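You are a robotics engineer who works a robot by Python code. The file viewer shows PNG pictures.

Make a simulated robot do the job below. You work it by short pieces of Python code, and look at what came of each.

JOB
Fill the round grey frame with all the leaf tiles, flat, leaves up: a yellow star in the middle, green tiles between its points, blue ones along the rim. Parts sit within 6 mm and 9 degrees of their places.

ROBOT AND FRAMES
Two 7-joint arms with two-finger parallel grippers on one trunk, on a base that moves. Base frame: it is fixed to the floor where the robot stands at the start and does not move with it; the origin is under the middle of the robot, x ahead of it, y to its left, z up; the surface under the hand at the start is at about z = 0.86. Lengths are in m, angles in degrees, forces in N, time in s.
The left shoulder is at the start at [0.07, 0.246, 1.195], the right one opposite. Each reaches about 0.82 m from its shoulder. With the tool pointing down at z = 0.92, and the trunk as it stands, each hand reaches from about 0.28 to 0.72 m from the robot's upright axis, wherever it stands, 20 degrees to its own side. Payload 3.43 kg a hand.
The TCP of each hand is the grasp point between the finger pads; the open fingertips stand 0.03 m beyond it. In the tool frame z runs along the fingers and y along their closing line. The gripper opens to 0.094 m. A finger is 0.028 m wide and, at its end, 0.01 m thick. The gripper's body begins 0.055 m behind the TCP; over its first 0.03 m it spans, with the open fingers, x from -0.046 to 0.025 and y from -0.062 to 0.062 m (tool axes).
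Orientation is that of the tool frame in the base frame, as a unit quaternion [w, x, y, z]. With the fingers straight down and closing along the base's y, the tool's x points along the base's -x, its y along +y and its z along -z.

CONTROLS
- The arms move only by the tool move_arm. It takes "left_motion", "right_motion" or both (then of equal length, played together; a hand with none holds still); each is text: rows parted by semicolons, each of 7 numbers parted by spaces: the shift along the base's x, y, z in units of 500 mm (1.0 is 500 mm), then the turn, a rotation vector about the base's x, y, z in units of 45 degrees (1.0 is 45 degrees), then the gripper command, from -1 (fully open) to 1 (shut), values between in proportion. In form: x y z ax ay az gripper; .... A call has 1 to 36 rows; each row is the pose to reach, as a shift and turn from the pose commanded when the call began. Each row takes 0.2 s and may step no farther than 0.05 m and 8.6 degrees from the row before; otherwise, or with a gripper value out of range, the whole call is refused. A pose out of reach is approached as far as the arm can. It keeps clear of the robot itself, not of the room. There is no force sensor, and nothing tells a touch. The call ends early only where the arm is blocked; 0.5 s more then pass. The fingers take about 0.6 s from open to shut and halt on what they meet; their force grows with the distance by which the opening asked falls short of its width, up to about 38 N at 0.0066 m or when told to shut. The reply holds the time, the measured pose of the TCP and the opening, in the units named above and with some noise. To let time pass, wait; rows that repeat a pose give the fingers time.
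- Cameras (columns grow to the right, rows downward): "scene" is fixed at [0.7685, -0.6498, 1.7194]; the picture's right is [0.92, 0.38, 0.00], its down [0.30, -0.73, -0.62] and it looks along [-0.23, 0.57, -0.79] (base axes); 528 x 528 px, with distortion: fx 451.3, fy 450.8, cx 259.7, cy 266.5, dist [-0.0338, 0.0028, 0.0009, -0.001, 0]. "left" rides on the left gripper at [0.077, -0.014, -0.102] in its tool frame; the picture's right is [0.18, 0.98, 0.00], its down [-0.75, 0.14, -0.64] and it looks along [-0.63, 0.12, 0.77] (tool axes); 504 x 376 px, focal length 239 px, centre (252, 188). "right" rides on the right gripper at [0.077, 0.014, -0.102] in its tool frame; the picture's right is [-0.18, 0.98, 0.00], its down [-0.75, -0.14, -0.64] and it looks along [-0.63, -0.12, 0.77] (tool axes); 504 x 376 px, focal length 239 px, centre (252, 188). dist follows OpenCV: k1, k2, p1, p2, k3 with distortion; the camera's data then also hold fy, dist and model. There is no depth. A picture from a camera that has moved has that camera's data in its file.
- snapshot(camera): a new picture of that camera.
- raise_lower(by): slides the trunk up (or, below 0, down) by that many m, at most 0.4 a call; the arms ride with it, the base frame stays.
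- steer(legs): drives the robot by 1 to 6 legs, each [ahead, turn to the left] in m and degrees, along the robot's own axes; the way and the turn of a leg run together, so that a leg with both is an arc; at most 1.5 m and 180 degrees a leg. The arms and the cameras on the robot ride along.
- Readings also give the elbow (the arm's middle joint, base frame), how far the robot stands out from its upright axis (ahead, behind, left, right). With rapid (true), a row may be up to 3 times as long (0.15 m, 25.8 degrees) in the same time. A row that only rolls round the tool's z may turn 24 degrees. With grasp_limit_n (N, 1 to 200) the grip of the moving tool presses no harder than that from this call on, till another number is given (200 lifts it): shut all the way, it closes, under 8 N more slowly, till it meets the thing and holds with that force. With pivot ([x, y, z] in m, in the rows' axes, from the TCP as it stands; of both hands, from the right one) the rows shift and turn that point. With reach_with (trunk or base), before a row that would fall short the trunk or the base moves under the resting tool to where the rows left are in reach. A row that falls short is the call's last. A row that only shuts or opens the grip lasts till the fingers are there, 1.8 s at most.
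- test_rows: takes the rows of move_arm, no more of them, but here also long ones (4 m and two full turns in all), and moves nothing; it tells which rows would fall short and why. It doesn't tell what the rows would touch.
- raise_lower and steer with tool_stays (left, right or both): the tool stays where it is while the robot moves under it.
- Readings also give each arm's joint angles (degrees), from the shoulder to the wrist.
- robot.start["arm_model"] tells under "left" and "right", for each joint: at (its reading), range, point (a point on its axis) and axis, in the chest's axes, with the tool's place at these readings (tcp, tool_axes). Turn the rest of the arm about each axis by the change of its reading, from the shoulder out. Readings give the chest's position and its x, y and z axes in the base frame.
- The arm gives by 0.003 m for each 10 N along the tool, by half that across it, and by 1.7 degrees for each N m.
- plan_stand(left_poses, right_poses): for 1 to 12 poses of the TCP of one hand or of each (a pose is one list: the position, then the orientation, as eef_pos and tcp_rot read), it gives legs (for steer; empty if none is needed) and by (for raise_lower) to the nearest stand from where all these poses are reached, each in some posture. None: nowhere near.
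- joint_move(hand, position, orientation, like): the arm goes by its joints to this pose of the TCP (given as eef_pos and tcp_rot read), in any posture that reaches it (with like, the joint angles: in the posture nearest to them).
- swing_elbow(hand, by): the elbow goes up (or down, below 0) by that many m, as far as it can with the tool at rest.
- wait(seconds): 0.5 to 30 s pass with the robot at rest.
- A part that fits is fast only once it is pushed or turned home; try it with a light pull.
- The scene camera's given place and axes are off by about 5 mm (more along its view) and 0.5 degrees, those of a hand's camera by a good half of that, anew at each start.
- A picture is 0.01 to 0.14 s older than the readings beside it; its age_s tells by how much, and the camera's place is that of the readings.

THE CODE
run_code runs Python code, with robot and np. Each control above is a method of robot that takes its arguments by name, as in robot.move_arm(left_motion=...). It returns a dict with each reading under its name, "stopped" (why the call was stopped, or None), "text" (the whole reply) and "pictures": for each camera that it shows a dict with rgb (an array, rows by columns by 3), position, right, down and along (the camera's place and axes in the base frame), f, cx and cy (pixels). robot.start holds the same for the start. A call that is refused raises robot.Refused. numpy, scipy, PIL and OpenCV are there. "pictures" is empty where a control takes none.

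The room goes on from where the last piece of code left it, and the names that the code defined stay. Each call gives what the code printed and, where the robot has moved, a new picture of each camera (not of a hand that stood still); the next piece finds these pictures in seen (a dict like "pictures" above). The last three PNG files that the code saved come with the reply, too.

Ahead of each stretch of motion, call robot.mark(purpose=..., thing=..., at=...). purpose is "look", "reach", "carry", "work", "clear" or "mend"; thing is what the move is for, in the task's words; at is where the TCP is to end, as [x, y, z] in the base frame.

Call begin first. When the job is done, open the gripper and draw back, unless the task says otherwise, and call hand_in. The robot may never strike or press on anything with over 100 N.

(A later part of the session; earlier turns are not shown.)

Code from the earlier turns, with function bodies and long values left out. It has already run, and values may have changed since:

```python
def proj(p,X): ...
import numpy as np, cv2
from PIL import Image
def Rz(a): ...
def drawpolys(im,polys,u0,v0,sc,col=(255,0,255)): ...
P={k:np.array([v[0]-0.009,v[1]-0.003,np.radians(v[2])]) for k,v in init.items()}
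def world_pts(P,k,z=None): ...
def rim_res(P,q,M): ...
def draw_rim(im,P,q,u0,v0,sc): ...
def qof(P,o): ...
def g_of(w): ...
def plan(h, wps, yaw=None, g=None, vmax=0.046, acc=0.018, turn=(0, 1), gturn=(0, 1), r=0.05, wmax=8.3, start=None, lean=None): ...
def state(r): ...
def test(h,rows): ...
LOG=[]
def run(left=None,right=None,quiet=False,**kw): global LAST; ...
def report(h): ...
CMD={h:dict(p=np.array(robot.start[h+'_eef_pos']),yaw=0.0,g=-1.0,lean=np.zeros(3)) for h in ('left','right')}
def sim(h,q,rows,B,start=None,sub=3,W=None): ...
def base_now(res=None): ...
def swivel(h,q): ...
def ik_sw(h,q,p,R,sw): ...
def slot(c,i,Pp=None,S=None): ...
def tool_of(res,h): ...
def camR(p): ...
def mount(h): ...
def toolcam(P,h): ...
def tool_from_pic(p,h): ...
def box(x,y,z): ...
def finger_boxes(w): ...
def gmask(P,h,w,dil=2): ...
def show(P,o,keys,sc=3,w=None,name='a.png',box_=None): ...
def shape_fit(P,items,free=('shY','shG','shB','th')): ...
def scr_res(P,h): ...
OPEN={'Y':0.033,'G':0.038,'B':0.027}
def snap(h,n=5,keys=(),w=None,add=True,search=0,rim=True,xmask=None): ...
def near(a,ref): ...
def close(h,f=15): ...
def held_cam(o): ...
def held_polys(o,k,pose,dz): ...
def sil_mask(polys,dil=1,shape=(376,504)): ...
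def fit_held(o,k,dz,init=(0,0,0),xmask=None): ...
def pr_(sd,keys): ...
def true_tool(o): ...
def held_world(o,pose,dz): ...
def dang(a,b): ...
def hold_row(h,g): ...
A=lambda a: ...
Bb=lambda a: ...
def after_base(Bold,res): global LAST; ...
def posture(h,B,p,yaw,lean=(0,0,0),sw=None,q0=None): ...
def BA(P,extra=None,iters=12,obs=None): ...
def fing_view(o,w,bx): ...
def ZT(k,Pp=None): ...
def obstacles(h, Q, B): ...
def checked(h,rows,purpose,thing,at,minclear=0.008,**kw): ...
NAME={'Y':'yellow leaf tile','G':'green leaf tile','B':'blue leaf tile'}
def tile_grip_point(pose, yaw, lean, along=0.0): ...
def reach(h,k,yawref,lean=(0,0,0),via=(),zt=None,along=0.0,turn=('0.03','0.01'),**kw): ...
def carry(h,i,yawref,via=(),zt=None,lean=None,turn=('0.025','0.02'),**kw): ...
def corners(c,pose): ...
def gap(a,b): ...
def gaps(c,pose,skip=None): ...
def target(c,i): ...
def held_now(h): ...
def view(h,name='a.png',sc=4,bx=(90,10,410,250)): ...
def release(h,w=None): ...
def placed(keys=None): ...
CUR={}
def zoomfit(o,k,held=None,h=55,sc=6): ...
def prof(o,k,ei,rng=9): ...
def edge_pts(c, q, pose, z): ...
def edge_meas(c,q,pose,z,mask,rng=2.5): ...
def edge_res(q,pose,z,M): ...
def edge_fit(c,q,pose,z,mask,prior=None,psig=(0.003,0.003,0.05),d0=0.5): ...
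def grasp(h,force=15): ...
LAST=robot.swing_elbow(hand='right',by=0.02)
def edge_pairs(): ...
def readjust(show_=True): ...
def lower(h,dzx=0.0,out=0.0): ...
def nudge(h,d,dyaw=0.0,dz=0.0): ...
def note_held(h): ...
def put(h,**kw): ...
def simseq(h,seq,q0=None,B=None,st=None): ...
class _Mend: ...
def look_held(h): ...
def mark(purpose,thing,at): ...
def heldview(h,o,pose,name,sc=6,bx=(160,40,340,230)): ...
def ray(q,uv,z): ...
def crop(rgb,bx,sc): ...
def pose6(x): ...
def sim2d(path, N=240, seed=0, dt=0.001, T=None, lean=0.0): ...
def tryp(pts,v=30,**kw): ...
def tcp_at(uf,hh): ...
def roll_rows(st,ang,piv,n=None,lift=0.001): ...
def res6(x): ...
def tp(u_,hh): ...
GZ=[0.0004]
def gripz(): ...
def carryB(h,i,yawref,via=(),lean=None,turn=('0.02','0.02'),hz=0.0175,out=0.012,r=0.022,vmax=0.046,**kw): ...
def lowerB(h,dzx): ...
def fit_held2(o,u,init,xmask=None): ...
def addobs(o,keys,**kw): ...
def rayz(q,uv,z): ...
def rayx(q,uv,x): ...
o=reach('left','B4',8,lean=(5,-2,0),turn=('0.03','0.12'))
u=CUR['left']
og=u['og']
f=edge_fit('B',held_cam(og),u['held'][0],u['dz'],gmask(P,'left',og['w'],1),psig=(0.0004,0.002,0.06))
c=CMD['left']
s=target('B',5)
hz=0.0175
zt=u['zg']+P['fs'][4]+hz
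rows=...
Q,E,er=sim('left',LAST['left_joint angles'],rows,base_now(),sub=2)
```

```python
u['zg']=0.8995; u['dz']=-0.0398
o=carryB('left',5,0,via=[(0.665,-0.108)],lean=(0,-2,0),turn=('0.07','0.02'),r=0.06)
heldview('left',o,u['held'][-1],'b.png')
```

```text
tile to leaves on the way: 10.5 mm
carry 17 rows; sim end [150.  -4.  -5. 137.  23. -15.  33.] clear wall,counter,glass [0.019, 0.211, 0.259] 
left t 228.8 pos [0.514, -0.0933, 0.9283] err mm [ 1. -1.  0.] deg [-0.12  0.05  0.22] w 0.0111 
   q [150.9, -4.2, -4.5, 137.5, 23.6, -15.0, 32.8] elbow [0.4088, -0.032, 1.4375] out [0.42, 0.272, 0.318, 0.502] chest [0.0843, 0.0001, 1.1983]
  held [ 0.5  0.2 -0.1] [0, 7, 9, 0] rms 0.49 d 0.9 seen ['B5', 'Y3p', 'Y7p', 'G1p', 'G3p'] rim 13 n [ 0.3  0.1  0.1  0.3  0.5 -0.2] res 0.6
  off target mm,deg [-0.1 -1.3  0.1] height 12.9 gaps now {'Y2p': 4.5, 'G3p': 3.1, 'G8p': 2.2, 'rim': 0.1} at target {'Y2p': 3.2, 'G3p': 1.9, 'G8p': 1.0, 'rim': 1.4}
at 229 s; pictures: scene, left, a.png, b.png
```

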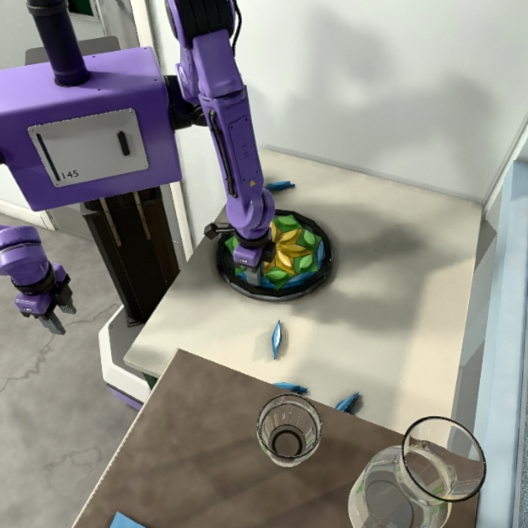

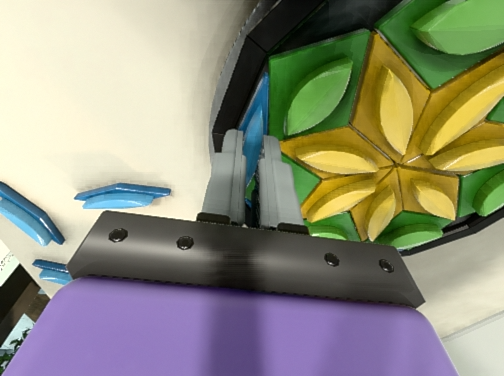

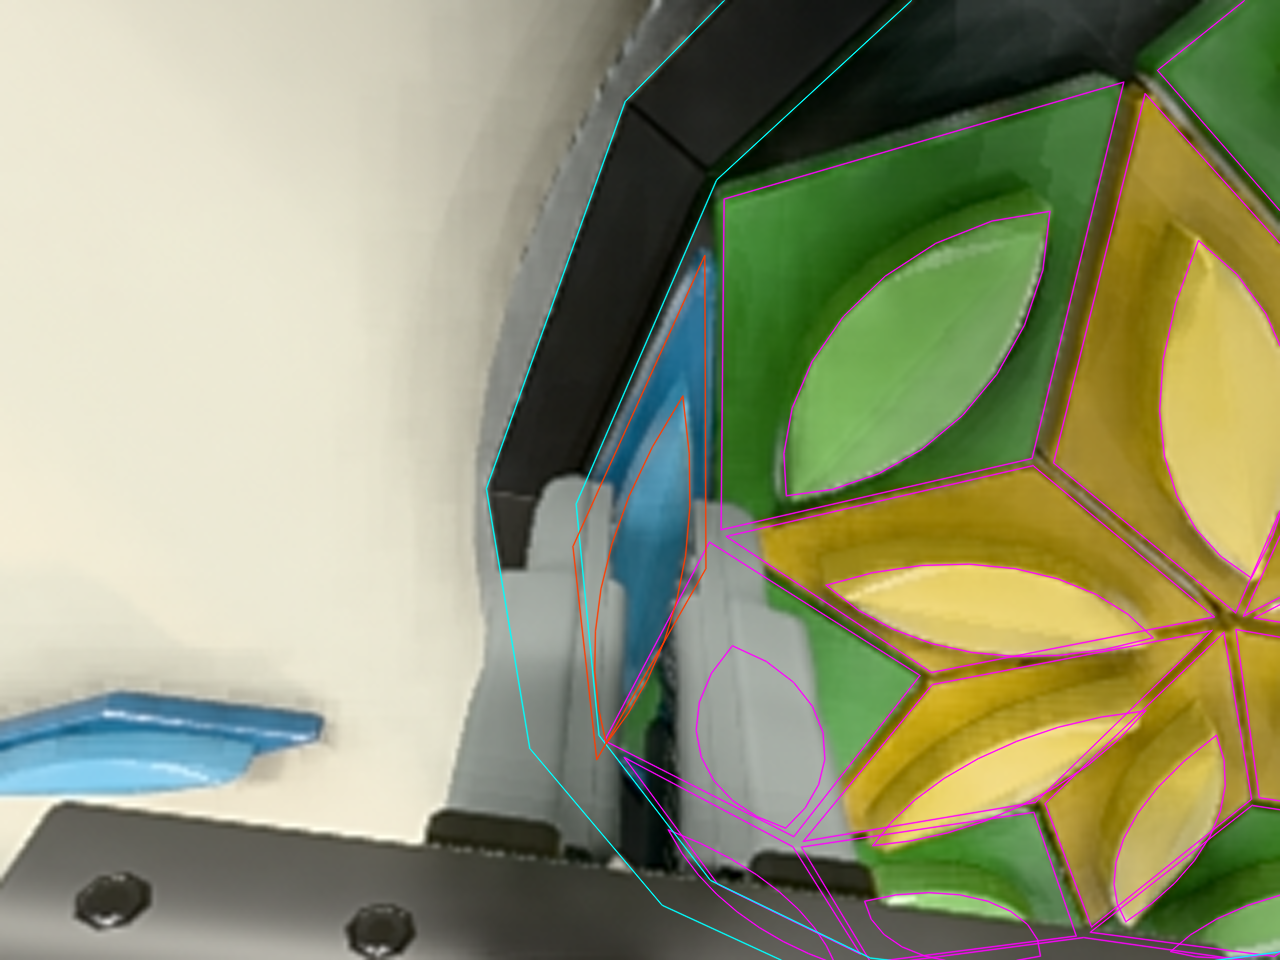

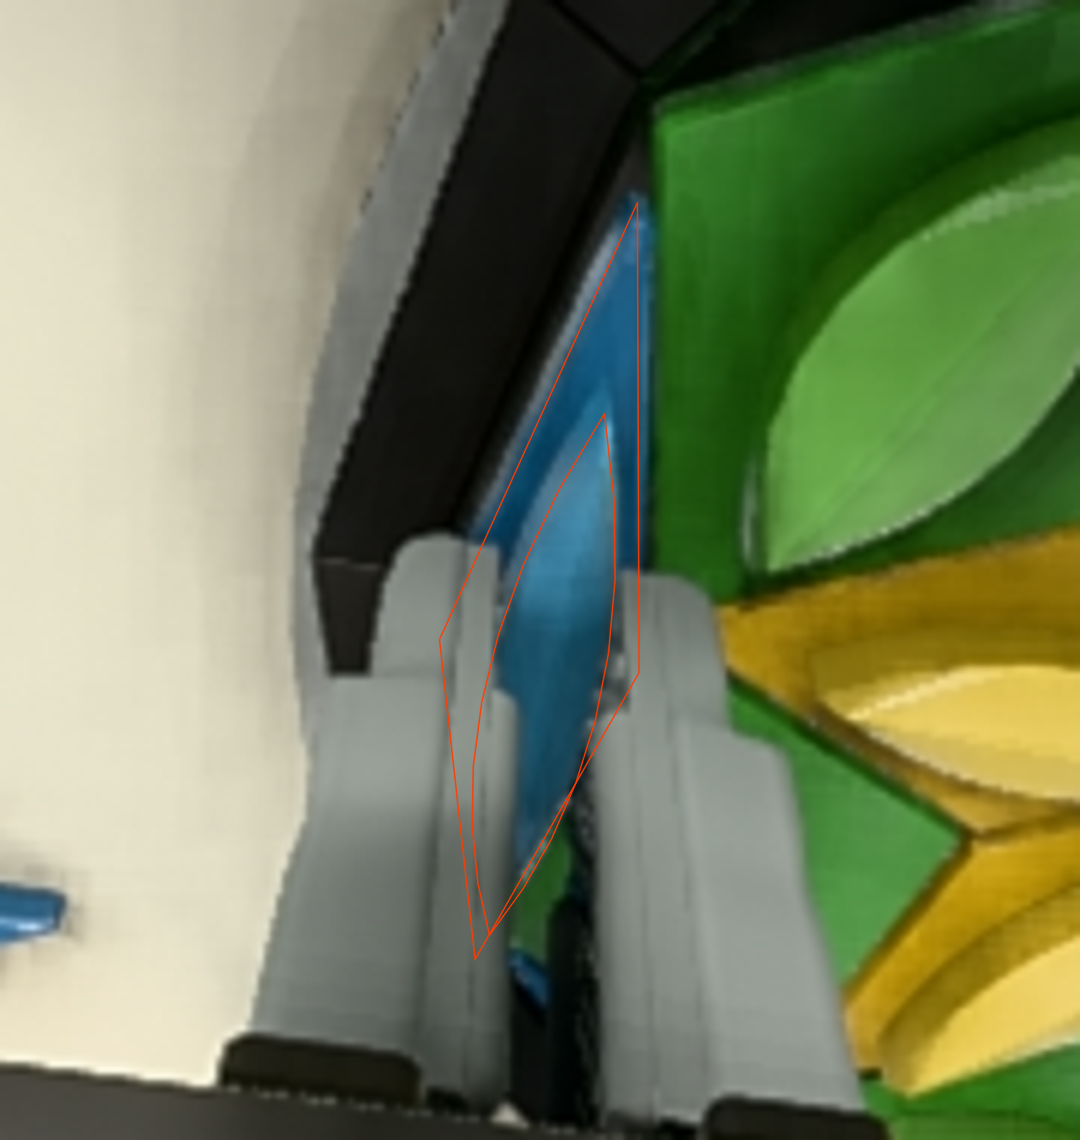

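```python
def localcheck(h,keys):
    u=CUR[h]; o=u['o']; q=qof(P,o)
    for k in keys:
        f=edge_fit(k[0],q,P[k],ZT(k),o['mask'])
        if f: print(k,'edges - model',np.round((f['pose']-P[k])*[1e3,1e3,57.3],1),f['n'],'d',round(f['d'],2),'rms',round(f['rms'],2), 'colour - model',np.round((o['fits'][k]['pose']-P[k])*[1e3,1e3,57.3],1) if k in o.get('fits',{}) else None)
    print('rim',np.c_[o['rim'][:,[0,1,2]],np.round(rim_res(P,q,o['rim']),2)].tolist())
localcheck('left',['G3p','Y2p','Y3p'])
f=edge_fit('B',held_cam(o),u['held'][-1],u['dz'],gmask(P,'left',o['w'],1),psig=(0.0004,0.0004,0.06)); print('free',np.round(f['pose']*[1e3,1e3,57.3],2),f['d'])
bx=(225,35,305,145); sc=12; im=crop(o['pic']['rgb'],bx,sc); Image.fromarray(np.clip(255*(im/255.)**0.6,0,255).astype(np.uint8)).save('b.png')
q=qof(P,o); im=np.clip(255*(im/255.)**0.6,0,255).astype(np.uint8); draw_rim(im,P,q,bx[0],bx[1],sc); drawpolys(im,[proj(q,a) for a in world_pts(P,'G3p',ZT('G3p'))],bx[0],bx[1],sc); drawpolys(im,held_polys(o,u['k'],u['held'][-1],u['dz']),bx[0],bx[1],sc,(255,60,0)); Image.fromarray(im).save('a.png')
```

```text
G3p edges - model [ 0.4 -0.   0.6] [10, 11, 11, 1] d 0.86 rms 0.52 colour - model [ 0.1 -0.5  0.5]
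Y2p edges - model [0.  0.8 1.2] [11, 4, 6, 3] d 1.03 rms 0.4 colour - model None
Y3p edges - model [-0.3 -0.3 -1.5] [5, 11, 8, 11] d 1.05 rms 0.62 colour - model [-0.1 -0.8 -0.4]
rim [[1.0, 0.15, 1.0, -0.12], [1.0, 0.32, 1.0, -0.14], [1.0, 0.5, 1.0, -0.14], [1.0, 0.68, 1.0, -0.14], [1.0, 0.85, 1.0, -0.19], [2.0, 0.15, 1.0, -0.13], [2.0, 0.32, 1.0, -0.2], [8.0, 0.85, 1.0, 1.99], [9.0, 0.15, 1.0, 0.29], [9.0, 0.32, 1.0, 0.43], [9.0, 0.5, 1.0, 0.56], [9.0, 0.68, 1.0, 0.18], [9.0, 0.85, 1.0, 0.14]]
free [ 0.36  0.09 -0.92] 1.04363947207963
at 229 s; pictures: b.png, a.png
```

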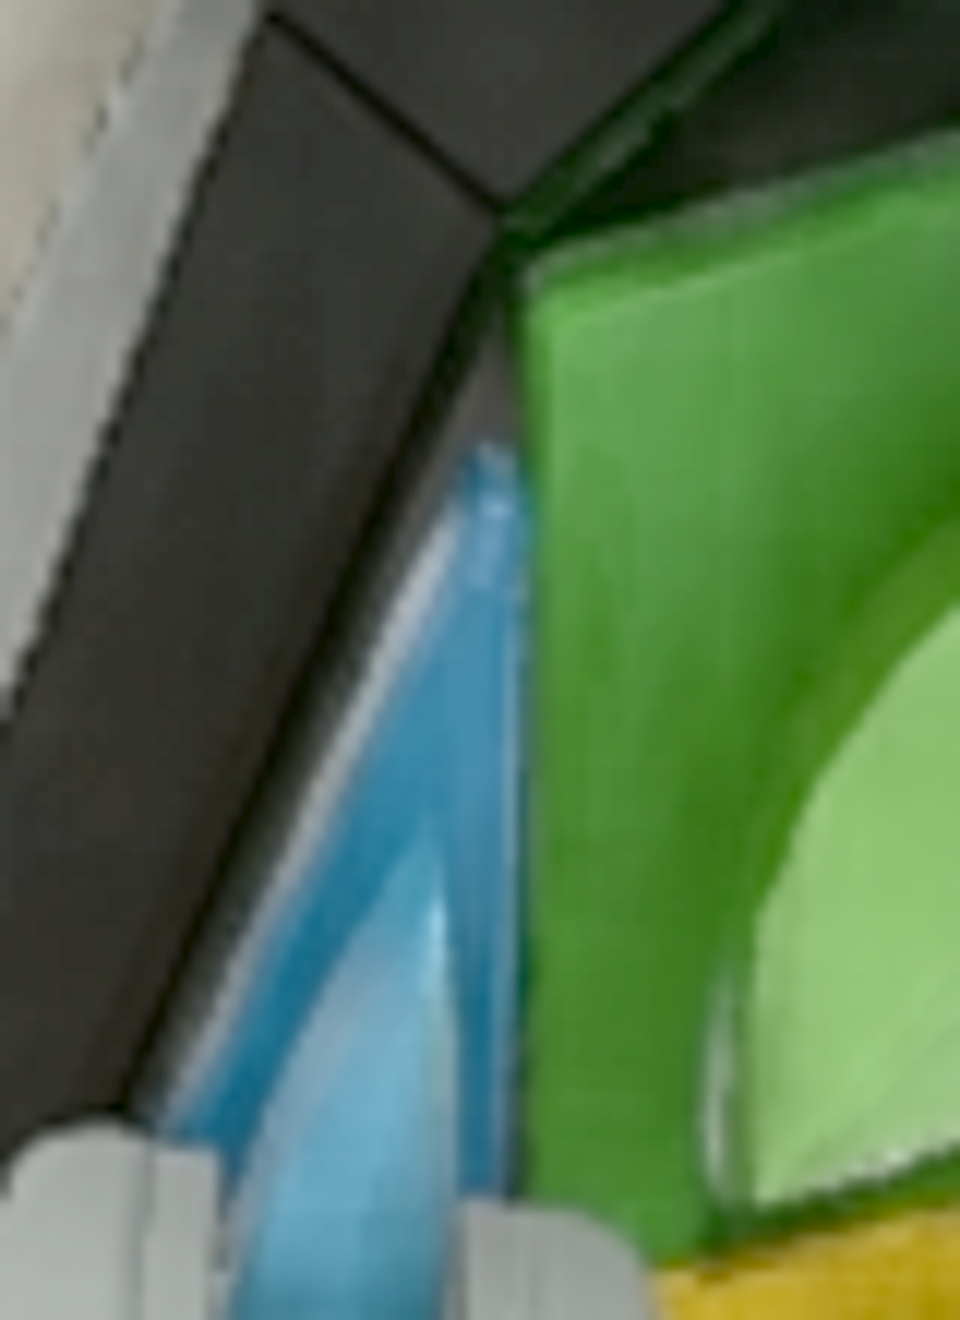

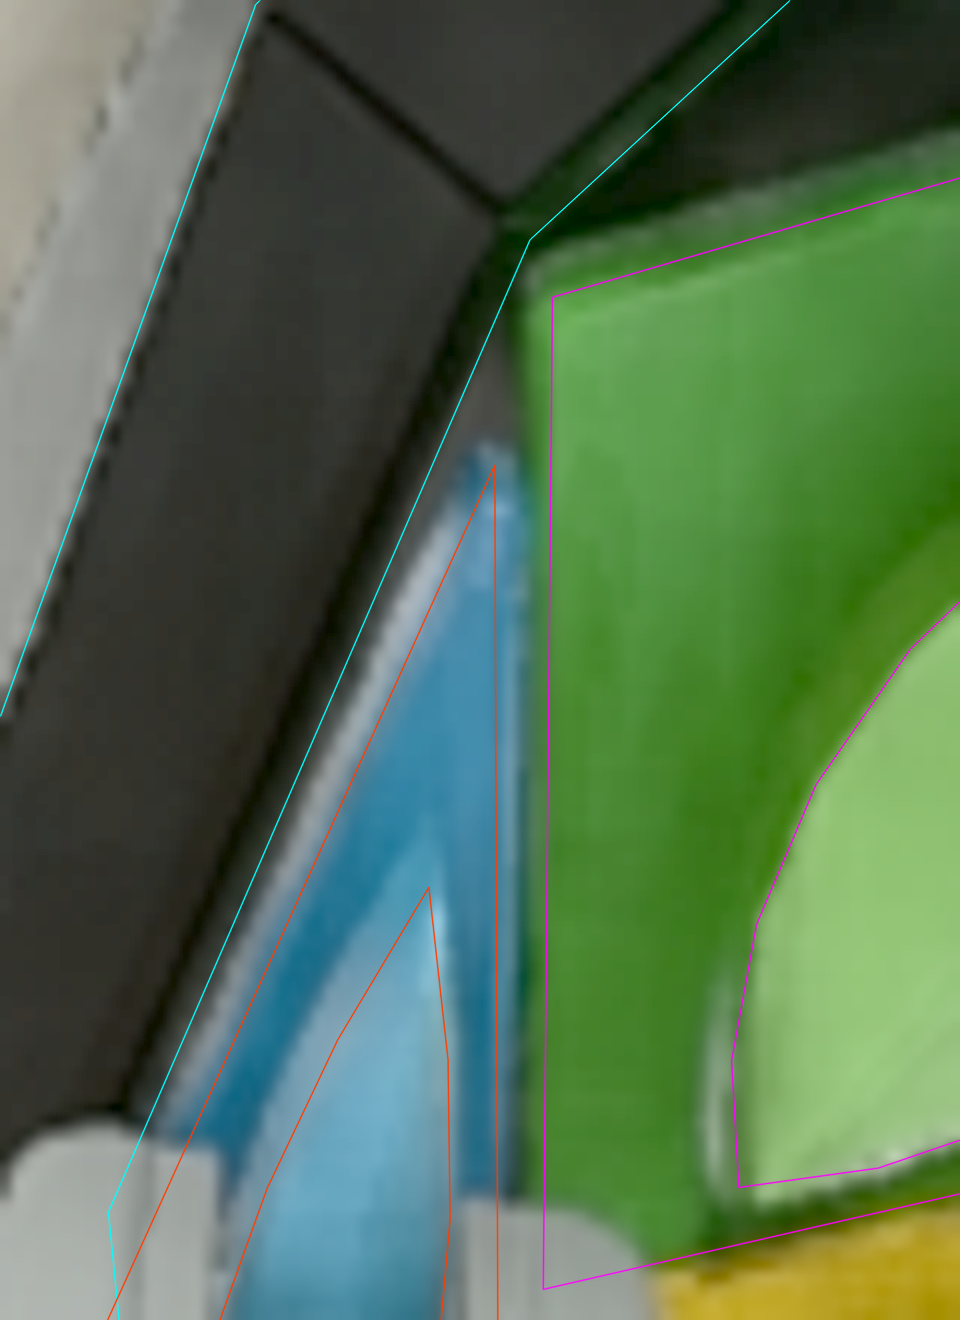

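```python
u['y0']=0.0005; u['a0']=np.radians(-0.6); u['held']=[np.array([0.0005,0.0005,np.radians(-0.6)])]*2
if lowerB('left',0.0002): release('left',0.020)
```

```text
smallest gap to come 1.1 mm; largest shift 0.9 mm
left t 229.9 pos [0.5125, -0.0914, 0.9169] err mm [-0.5 -0.   0.9] deg [-0.01  0.05  0.01] w 0.011 
   q [148.1, -3.2, -4.5, 136.8, 23.3, -12.6, 32.0] elbow [0.4195, -0.0406, 1.4269] out [0.42, 0.272, 0.32, 0.502] chest [0.0841, 0.0, 1.1983]
  held [ 0.4  0.3 -0.6] [0, 8, 9, 0] rms 0.58 d 1.21 seen ['B5', 'Y3p', 'Y5p', 'Y7p', 'G3p'] rim 9 n [ 0.   0.  -0.1  0.4 -0.   0.4] res 0.49
  off target mm,deg [0.  0.2 0.2] height 1.3 gaps now {'Y2p': 3.0, 'G3p': 1.7, 'G8p': 0.8, 'rim': 1.6} at target {'Y2p': 3.3, 'G3p': 1.8, 'G8p': 1.1, 'rim': 1.3}
seated True
   B4p slot 5 off [-0.9 -0.5  0.1] {'Y2p': 3.0, 'G3p': 1.7, 'G8p': 0.8, 'rim': 1.6}
at 230 s; pictures: scene, left, a.png
```

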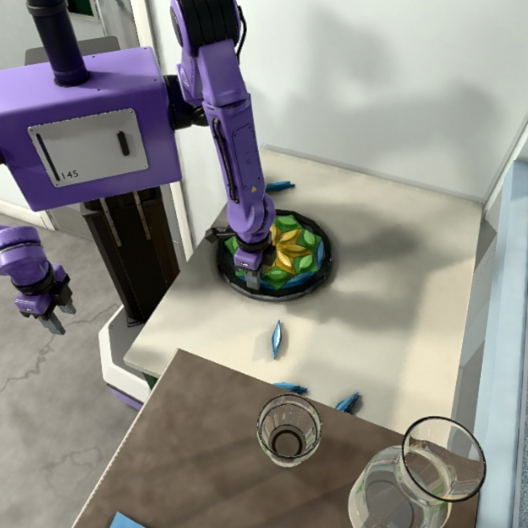

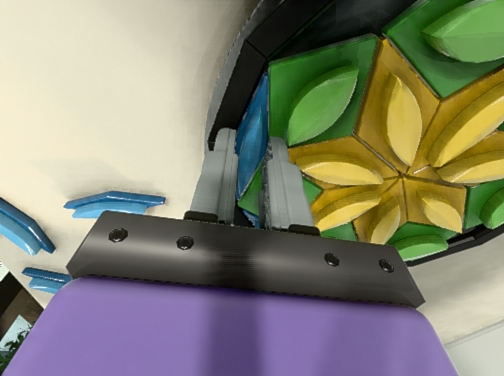

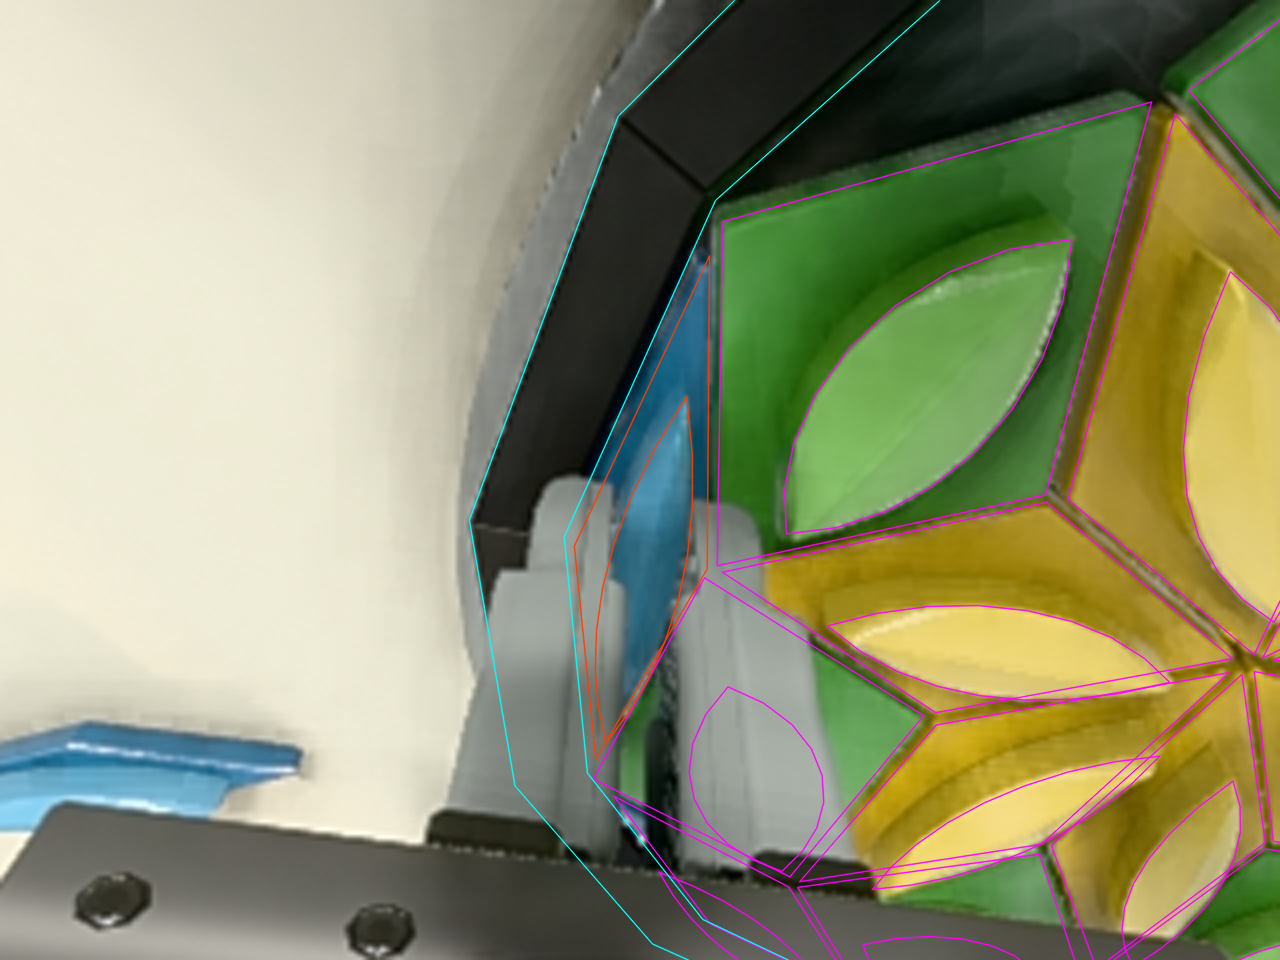

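```python
B0=base_now(); AX=np.array(LAST['robot x, y, heading'][:2]); print(B0,AX,{k:np.round(P[k]*[1,1,57.3],4).tolist() for k in ('B1','B5','B6','B7')})
def rot_about(p,d): return np.r_[AX+(Rz(np.radians(d))[:2,:2]@(np.array(p[:2])-AX)),p[2:]]
def chain(h,q,B,st,steps):
    for name,wps,yaw,lean in steps:
        rows=plan(h,wps,yaw=yaw,lean=lean,start=st,turn=('0.03','0.02')); Q,E,er=sim(h,q,rows,B,start=st,sub=2); q=Q[-1]; st=state(rows[-1])
        print('  %-5s'%name,np.round(q),'err %.1f'%(er.max()*1e3),'clear',[float(v) for v in obstacles(h,Q,B)],'elbow',np.round(E[-1],3),'q4max',round(Q[:,3].max()),'q7',round(Q[:,6].min()),round(Q[:,6].max()))
    return q,st
S={i:target('B',i) for i in range(7)}
for H in (5,10,15):
    d=H+50; B1_=np.r_[rot_about(B0[:3],d),H]; print('H',H)
    pre=rot_about(np.r_[P['B1'][:2],0.962],-d); c=CMD['left']
    q,st=chain('left',LAST['left_joint angles'],B0,c,[('lift',[np.r_[c['p'][:2],0.962],pre],31-d,(0,0,0))])
    st=dict(st); st['p']=rot_about(st['p'],d); st['yaw']+=d
    chain('left',q,B1_,st,[('B1',[np.r_[P['B1'][:2],0.9]],31,(0,0,0)),('s2',[np.r_[P['B1'][:2],0.933],np.r_[S[2][:2],0.933],np.r_[S[2][:2],0.915]],26,(0,0,0)),('park',[np.r_[S[2][:2],0.97],[0.42,0.27,1.01]],26,(0,0,0))])
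    st=dict(CMD['right']); st['p']=rot_about(st['p'],d); st['yaw']+=d; print('  right at',np.round(st['p'],3),round(st['yaw']))
    up=lambda xy,z:np.r_[xy[:2],z]
    chain('right',LAST['right_joint angles'],B1_,st,[
     ('B6',[up(P['B6'],0.955),up(P['B6'],0.9)],19,(0,0,0)),
     ('s1',[up(P['B6'],0.933),[0.69,0.0,0.933],[0.61,0.145,0.933],up(S[1],0.93),up(S[1],0.915)],-26,(0,0,0)),
     ('B7',[up(S[1],0.958),up(P['B7'],0.955),up(P['B7'],0.9)],-116,(0,-7,0)),
     ('s3',[up(P['B7'],0.933),[0.43,-0.13,0.933],[0.375,0.0,0.933],up(S[3],0.93),up(S[3],0.915)],-103,(0,-7,0)),
     ('B5',[up(S[3],0.958),up(P['B5'],0.955),up(P['B5'],0.9)],-76,(0,0,0)),
     ('s4',[up(P['B5'],0.933),[0.44,-0.11,0.933],up(S[4],0.93),up(S[4],0.915)],-52,(0,0,0))])
```

```text
[  0.084    0.       1.1983 -49.9039] [0.0847 0.0007] {'B1': [0.4369, 0.2515, 31.9776], 'B5': [0.6078, -0.2009, -75.2138], 'B6': [0.6613, -0.2994, 19.2955], 'B7': [0.7805, -0.2949, 63.6984]}
H 5
  lift  [156.  -7.   3. 133.  18. -27.  28.] err 0.0 clear [0.253, 0.162, 0.281] elbow [ 0.385 -0.028  1.448] q4max 138 q7 26 34
  B1    [143.  -6.   3. 129.  16. -15.  24.] err 0.0 clear [0.104, 0.557, 0.66] elbow [0.333 0.238 1.409] q4max 132 q7 24 27
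  s2    [146. -22.  19. 119.  25. -26.  39.] err 0.0 clear [0.104, 0.43, 0.528] elbow [0.313 0.147 1.403] q4max 130 q7 24 40
  park  [167.  -4.   0. 137.  16. -35.  25.] err 0.0 clear [0.087, 0.43, 0.528] elbow [0.228 0.241 1.474] q4max 137 q7 25 41
  right at [ 0.461 -0.106  0.975] 67
  B6    [110.  49.  42.  85. -52. -70.  31.] err 0.0 clear [0.471, 0.006, 0.065] elbow [ 0.394 -0.426  1.249] q4max 130 q7 31 34
  s1    [111. -12.  46.  73. -31. -65. 111.] err 0.0 clear [0.217, 0.007, 0.065] elbow [ 0.435 -0.136  1.281] q4max 87 q7 32 111
  B7    [ 89.  12.  23.  19.  -4. -90. 145.] err 0.0 clear [0.229, 0.016, 0.081] elbow [ 0.464 -0.264  1.167] q4max 82 q7 112 145
  s3    [145. -23.  39. 114.  -4. -37. 172.] err 17.8 clear [0.26, 0.016, 0.081] elbow [ 0.331 -0.095  1.398] q4max 133 q7 145 172
  B5    [129.  17.  13. 100. -27. -41. 118.] err 14.1 clear [0.258, 0.11, 0.177] elbow [ 0.418 -0.298  1.349] q4max 118 q7 118 172
  s4    [143.  -7.  30. 128. -34. -24. 129.] err 0.0 clear [0.37, 0.11, 0.177] elbow [ 0.365 -0.175  1.41 ] q4max 131 q7 119 129
H 10
  lift  [154.  -9.   8. 128.  19. -29.  29.] err 0.0 clear [0.253, 0.125, 0.267] elbow [ 0.375 -0.044  1.442] q4max 138 q7 28 34
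  B1    [142. -10.   7. 125.  17. -19.  25.] err 0.0 clear [0.104, 0.557, 0.66] elbow [0.317 0.236 1.403] q4max 128 q7 25 29
  s2    [145. -23.  23. 114.  17. -29.  46.] err 0.0 clear [0.104, 0.43, 0.528] elbow [0.304 0.163 1.396] q4max 126 q7 26 46
  park  [164.  -2.   7. 132.   9. -37.  33.] err 0.0 clear [0.084, 0.43, 0.528] elbow [0.219 0.261 1.469] q4max 132 q7 33 48
  right at [ 0.469 -0.073  0.975] 72
  B6    [115.  58.  38.  91. -56. -71.  33.] err 0.0 clear [0.441, 0.007, 0.065] elbow [ 0.398 -0.434  1.249] q4max 130 q7 31 34
  s1    [114.  -5.  44.  80. -34. -61. 114.] err 0.0 clear [0.217, 0.007, 0.065] elbow [ 0.455 -0.136  1.293] q4max 92 q7 34 114
  B7    [101.  22.  18.  41. -10. -78. 145.] err 0.0 clear [0.229, 0.016, 0.081] elbow [ 0.482 -0.282  1.221] q4max 89 q7 115 145
  s3    [147. -23.  36. 118.  -1. -34. 172.] err 10.2 clear [0.255, 0.016, 0.081] elbow [ 0.333 -0.075  1.404] q4max 137 q7 145 172
  B5    [133.  21.   7. 106. -28. -37. 118.] err 6.5 clear [0.252, 0.11, 0.177] elbow [ 0.431 -0.291  1.361] q4max 123 q7 118 172
  s4    [145.  -6.  26. 133. -34. -20. 129.] err 0.0 clear [0.37, 0.11, 0.177] elbow [ 0.373 -0.158  1.418] q4max 136 q7 118 129
H 15
  lift  [152. -12.  12. 123.  19. -32.  31.] err 0.0 clear [0.253, 0.094, 0.254] elbow [ 0.365 -0.058  1.434] q4max 138 q7 29 34
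  B1    [141. -14.  10. 120.  18. -22.  27.] err 0.0 clear [0.102, 0.557, 0.66] elbow [0.301 0.235 1.397] q4max 123 q7 27 30
  s2    [142. -23.  27. 109.   8. -32.  54.] err 0.0 clear [0.102, 0.43, 0.528] elbow [0.296 0.182 1.388] q4max 121 q7 28 54
  park  [160.   0.  13. 128.   1. -39.  41.] err 0.0 clear [0.062, 0.43, 0.528] elbow [0.21  0.283 1.462] q4max 128 q7 41 55
  right at [ 0.474 -0.039  0.975] 77
  B6    [122.  68.  33.  95. -60. -73.  36.] err 0.0 clear [0.408, 0.006, 0.065] elbow [ 0.398 -0.443  1.242] q4max 131 q7 32 36
  s1    [116.   1.  43.  87. -37. -59. 118.] err 0.0 clear [0.217, 0.007, 0.065] elbow [ 0.474 -0.136  1.304] q4max 97 q7 36 118
  B7    [107.  30.  15.  52. -14. -72. 145.] err 0.0 clear [0.229, 0.016, 0.081] elbow [ 0.495 -0.29   1.247] q4max 95 q7 118 146
  s3    [149. -23.  34. 122.   1. -31. 172.] err 2.7 clear [0.25, 0.016, 0.081] elbow [ 0.333 -0.056  1.408] q4max 142 q7 146 172
  B5    [137.  24.   0. 110. -29. -34. 117.] err 0.0 clear [0.249, 0.11, 0.177] elbow [ 0.442 -0.283  1.37 ] q4max 128 q7 117 172
  s4    [147.  -5.  22. 137. -34. -15. 129.] err 0.0 clear [0.37, 0.11, 0.177] elbow [ 0.381 -0.14   1.425] q4max 140 q7 117 129
at 230 s; pictures: none, as the robot has not moved
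```

```python
h='left'; c=CMD[h]; d=60
pre=rot_about(np.r_[P['B1'][:2],0.962],-d)
rows=plan(h,[np.r_[c['p'][:2],0.962],pre],yaw=np.degrees(P['B1'][2])-d,lean=(0,0,0),g=g_of(OPEN['B']),turn=('0.03',1.0),gturn=('0.03',0.9),r=0.03)
checked(h,rows,'clear',NAME['B'],pre)
Bold=base_now()
robot.mark(purpose='reach',thing=NAME['B'],at=[float(P['B1'][0]),float(P['B1'][1]),0.962])
res=robot.steer(legs=[[0,d]]); print(res['stopped']); after_base(Bold,res); LAST=res
print(res['text']); print(CMD)
```

```text
clear 6 rows; sim end [154. -10.   8. 128.  20. -29.  30.] clear wall,counter,glass [0.253, 0.126, 0.267] 
left t 232.3 pos [0.4789, -0.18, 0.9618] err mm [ 0.9 -1.  -0.2] deg [ 0.31 -0.19 -0.1 ] w 0.0269 
   q [154.2, -9.8, 7.9, 127.7, 19.4, -29.9, 30.2] elbow [0.3736, -0.0459, 1.4433] out [0.44, 0.272, 0.309, 0.502] chest [0.084, 0.0002, 1.1983]
None
stopped None base [0.0866, -0.0011, 10.2] chest [ 0.0839 -0.0002  1.1983 10.0266] out [0.44, 0.272, 0.309, 0.502]
left pred [0.4364 0.251  0.962 ] reading [0.5 1.4 0.7] camera [-0.1 -0.9  0. ] [0.22 0.06 0.04] [ 0.11  0.16 -0.07]
right pred [ 0.4677 -0.0732  0.975 ] reading [0.7 0.6 0.2] camera [0.2 0.2 0.2] [0.25 0.04 0.06] [ 0.2   0.04 -0.12]
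time_s: 235.6
left_eef_pos: [0.4369, 0.2524, 0.9627]
left_tcp_rot: [0.0, -0.275, 0.961, 0.002]
left_grip_width: 0.0269
left_joint angles: [154.1, -9.8, 7.9, 127.7, 19.4, -29.9, 30.2]
left_elbow: [0.2667, 0.2268, 1.44]
right_eef_pos: [0.4684, -0.0726, 0.9752]
right_tcp_rot: [0.001, -0.587, 0.81, 0.002]
right_grip_width: 0.0382
right_joint angles: [124.4, 42.6, 50.1, 130.8, -58.8, -74.3, 36.0]
right_elbow: [0.4222, -0.3716, 1.3095]
trunk travel left (down, up): [-0.778, 0.062]
robot x, y, heading: [0.0866, -0.0011, 10.2]
stands out: [0.44, 0.272, 0.309, 0.502]
chest position: [0.0839, -0.0002, 1.1983]
chest axes: [[0.9847, 0.1741, -0.0001], [-0.1741, 0.9847, 0.0003], [0.0002, -0.0003, 1.0]]
{'left': {'p': array([0.4365, 0.2511, 0.962 ]), 'yaw': np.float64(31.890893127337694), 'g': 0.4255319148936171, 'lean': array([0., 0., 0.])}, 'right': {'p': array([ 0.468 , -0.0729,  0.975 ]), 'yaw': np.float64(71.78050660261835), 'g': 0.19148936170212771, 'lean': array([0., 0., 0.])}}
at 236 s; pictures: scene, right, left
```

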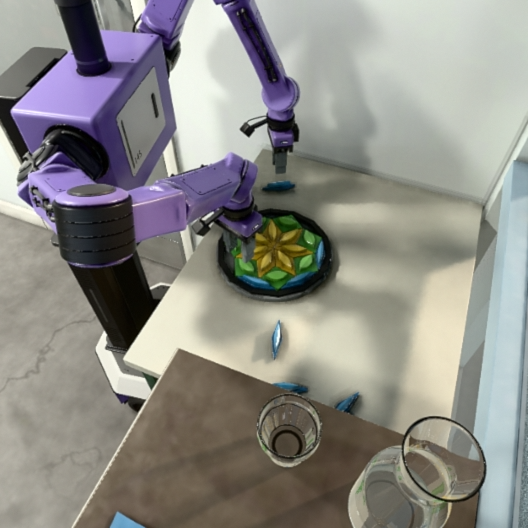

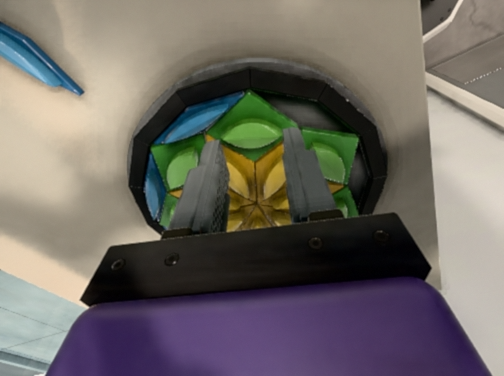

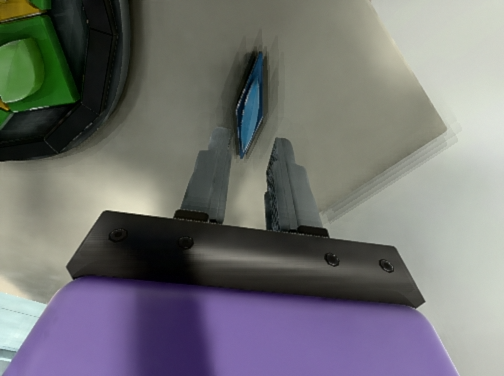

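```python
oR=snap('right'); addobs(oR,['G3p','G8p','G1p','B5'],search=0.001)
h='left'; k='B1'; o=snap(h); addobs(o,['B1','G2p','G4p'],search=0.002); old=P[k].copy(); BA(P,iters=4)
print(list(o['tiles']),len(o['rim']),'moved',np.round((P[k]-old)*[1e3,1e3,57.3],1),np.round(P['n%d'%o['id']]*1e3,1),'right',list(oR['tiles']),len(oR['rim']),np.round(P['n%d'%oR['id']]*1e3,1))
CUR[h]=dict(k=k,along=0.0,o=o)
grasp(h)
u=CUR[h]; heldview(h,u['og'],u['held'][-1],'a.png')
```

```text
['B1', 'G4p'] 8 moved [-0.  -0.  -0.1] [ 0.4  0.1  0.6 -0.2  0.8  0.3] right ['G3p', 'G1p', 'B5'] 32 [-0.1 -0.4 -0.   0.4  0.2 -0.5]
  correction mm [  0.6   0.6 -63.8] deg -0.2 true z - cmd -0.4
  before closing: colour [-1.5 -0.6 -0.5] edges [-1.4 -0.   0.5] [1, 9, 11, 8] 0.92 expected [0. 0. 0.]
left t 238.4 pos [0.4364, 0.2521, 0.8986] err mm [-0.7  0.4  0.4] deg [0.22 0.06 0.09] w 0.0224 
   q [141.4, -10.2, 6.8, 124.6, 17.2, -18.8, 26.3] elbow [0.3181, 0.2366, 1.4061] out [0.44, 0.272, 0.309, 0.502] chest [0.0838, 0.0001, 1.1983]
  held [-1.5 -0.   0.1] [0, 9, 9, 7] rms 0.61 d 0.63
Traceback (most recent call last):
  File "code113", line 5, in <module>
    grasp(h)
    ~~~~~^^^
AssertionError: width
at 238 s; pictures: scene, left
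```

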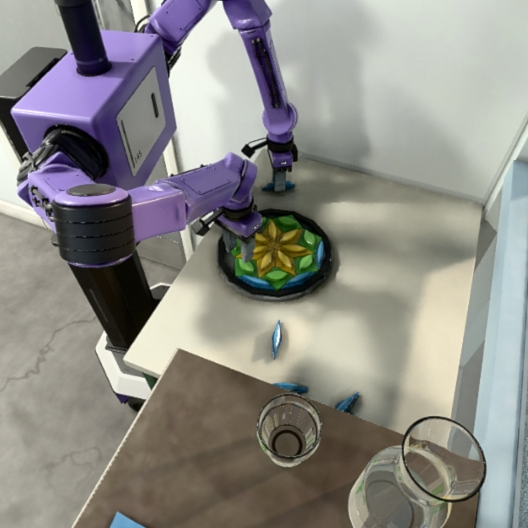

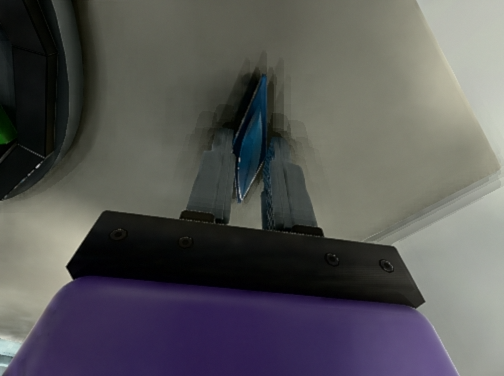

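```python
u=CUR[h]; c=dict(CMD[h]); print(u['op']['err']*1e3,u['og']['err']*1e3)
p2=c['p']+[0,0,0.002]
robot.mark(purpose='mend',thing=NAME['B'],at=[float(v) for v in p2])
run(left=np.array([np.r_[c['p'],c['yaw'],g_of(0.027),c['lean']],np.r_[p2,c['yaw'],g_of(0.027),c['lean']]]),quiet=True)
close(h,20); report(h); o2=snap(h)
u['zg']=p2[2]-0.0005; u['dz']=P['z0'][0]-p2[2]-0.5*o2['err'][2]
f=fit_held2(o2,u,[u['pre'][0],-0.0002,0]); u['held']=[f['pose']]; u['og']=o2; print(np.round(f['pose']*[1e3,1e3,57.3],2),f['n'],f['rms'],f['d'],u['dz'],o2['err']*1e3)
f=edge_fit('B',held_cam(o2),u['held'][-1],u['dz'],gmask(P,h,o2['w'],1),psig=(0.0004,0.0004,0.06)); print('free',np.round(f['pose']*[1e3,1e3,57.3],2),f['d'])
heldview(h,o2,u['held'][-1],'a.png')
```

```text
[-1.1825 -0.6916 -1.0832] [-1.1878 -0.5769 -1.0785]
left t 241.2 pos [0.437, 0.2519, 0.899] err mm [-0.1  0.2 -1.2] deg [0.19 0.17 0.09] w 0.011 
   q [141.7, -10.3, 6.9, 124.6, 17.3, -19.2, 26.5] elbow [0.3151, 0.2369, 1.4042] out [0.441, 0.272, 0.309, 0.502] chest [0.0838, 0.0001, 1.1983]
[-1.39  0.26 -0.07] [0, 8, 9, 0] 0.4854700485006784 0.6515575077755583 -0.039866529470609924 [-1.0268  0.5181 -0.4669]
free [-1.44  0.25 -0.72] 0.7477640161723361
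at 241 s; pictures: scene, left, a.png
```

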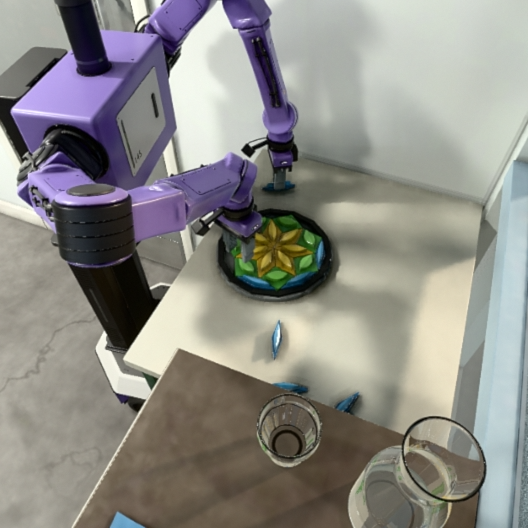

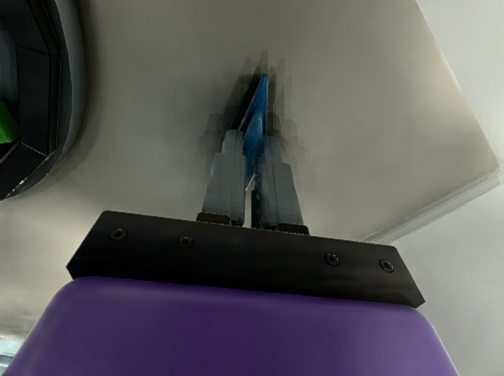

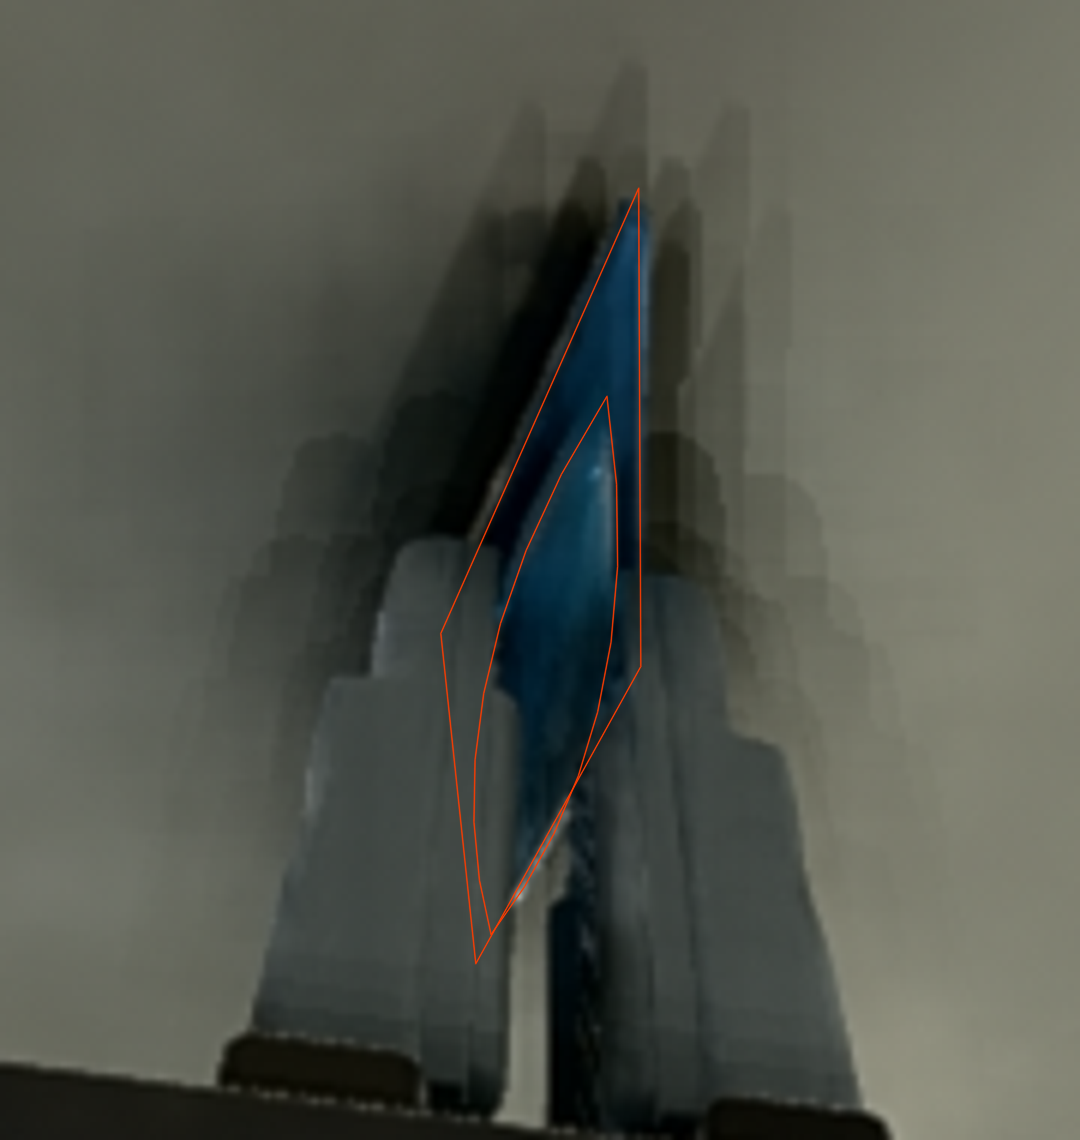

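```python
u['pre']=np.array([-0.0006,0,0]); u['dz']=-0.0390; u['zg']=0.8990; u['a0']=np.radians(-0.6); u['y0']=0.0002; u['held']=[np.array([-0.0006,0.0002,u['a0']])]
readjust()
o=carryB('left',2,26)
```

```text
smallest gap to come 1.6 mm; largest shift 0.7 mm
  tile to leaves on the way: 11.2 mm
carry 6 rows; sim end [147. -23.  23. 114.  19. -31.  46.] clear wall,counter,glass [0.103, 0.43, 0.528] 
left t 243.8 pos [0.4655, 0.1199, 0.9272] err mm [-0.9 -0.5 -0.6] deg [ 0.03 -0.11 -0.02] w 0.011 
   q [139.8, -8.4, 29.5, 114.6, -18.8, -33.5, 77.2] elbow [0.319, 0.2326, 1.3983] out [0.456, 0.272, 0.309, 0.502] chest [0.0837, -0.0006, 1.1971]
  held [-0.7  0.2 -0.6] [0, 8, 9, 0] rms 0.2 d 1.01 seen ['Y1p', 'G2p'] rim 3 n [-0.2 -0.2  0.2  0.  -0.1 -0. ] res 0.76
  off target mm,deg [-1.3 -0.5 -0.1] height 11.0 gaps now {'Y6p': 2.2, 'G4p': 2.4, 'G2p': 1.7, 'rim': 1.7} at target {'Y6p': 2.2, 'G4p': 1.9, 'G2p': 1.8, 'rim': 2.1}
at 244 s; pictures: scene, left, a.png
```

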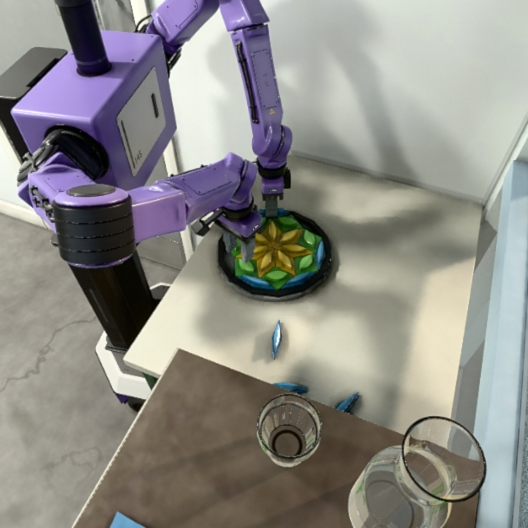

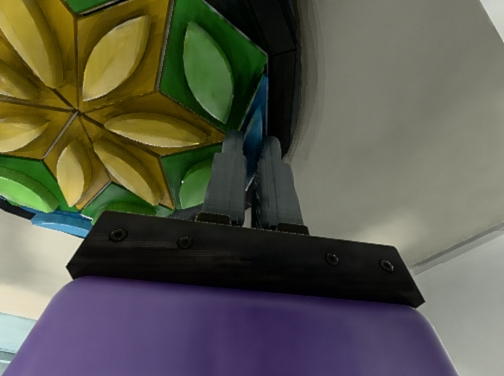

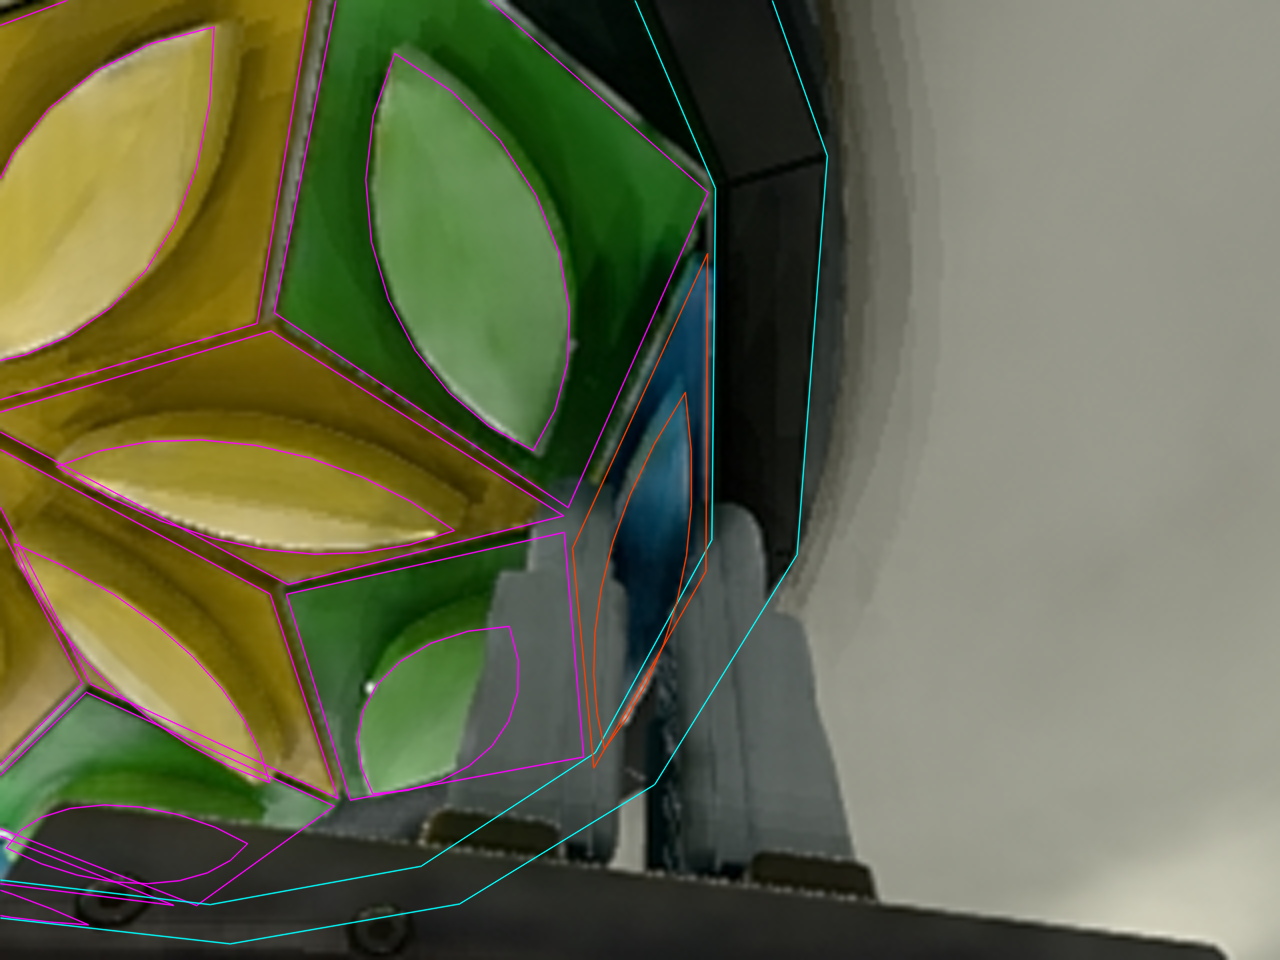

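```python
if lowerB('left',0.0008): release('left',0.020)
```

```text
smallest gap to come 1.2 mm; largest shift 1.2 mm
left t 245.1 pos [0.468, 0.1221, 0.9163] err mm [0.  1.  0.2] deg [-0.09 -0.14  0.08] w 0.011 
   q [138.0, -9.3, 28.5, 113.8, -19.5, -31.9, 76.7] elbow [0.3254, 0.2325, 1.3913] out [0.458, 0.272, 0.309, 0.502] chest [0.0835, -0.0004, 1.1971]
  held [-0.7  0.2 -0.6] [0, 8, 9, 0] rms 0.38 d 0.89 seen ['Y1p', 'G2p'] rim 2 n [-0.6 -0.3 -0.2 -0.  -0.5 -0. ] res 1.13
  off target mm,deg [-0.3  0.8  0.1] height -1.0 gaps now {'Y6p': 3.1, 'G4p': 2.7, 'G2p': 2.5, 'rim': 1.1} at target {'Y6p': 2.3, 'G4p': 1.9, 'G2p': 1.7, 'rim': 2.0}
seated True
   B1p slot 2 off [-0.1  1.2 -0.3] {'Y6p': 3.2, 'G4p': 2.8, 'G2p': 2.1, 'rim': 1.1}
at 246 s; pictures: scene, left, a.png
```

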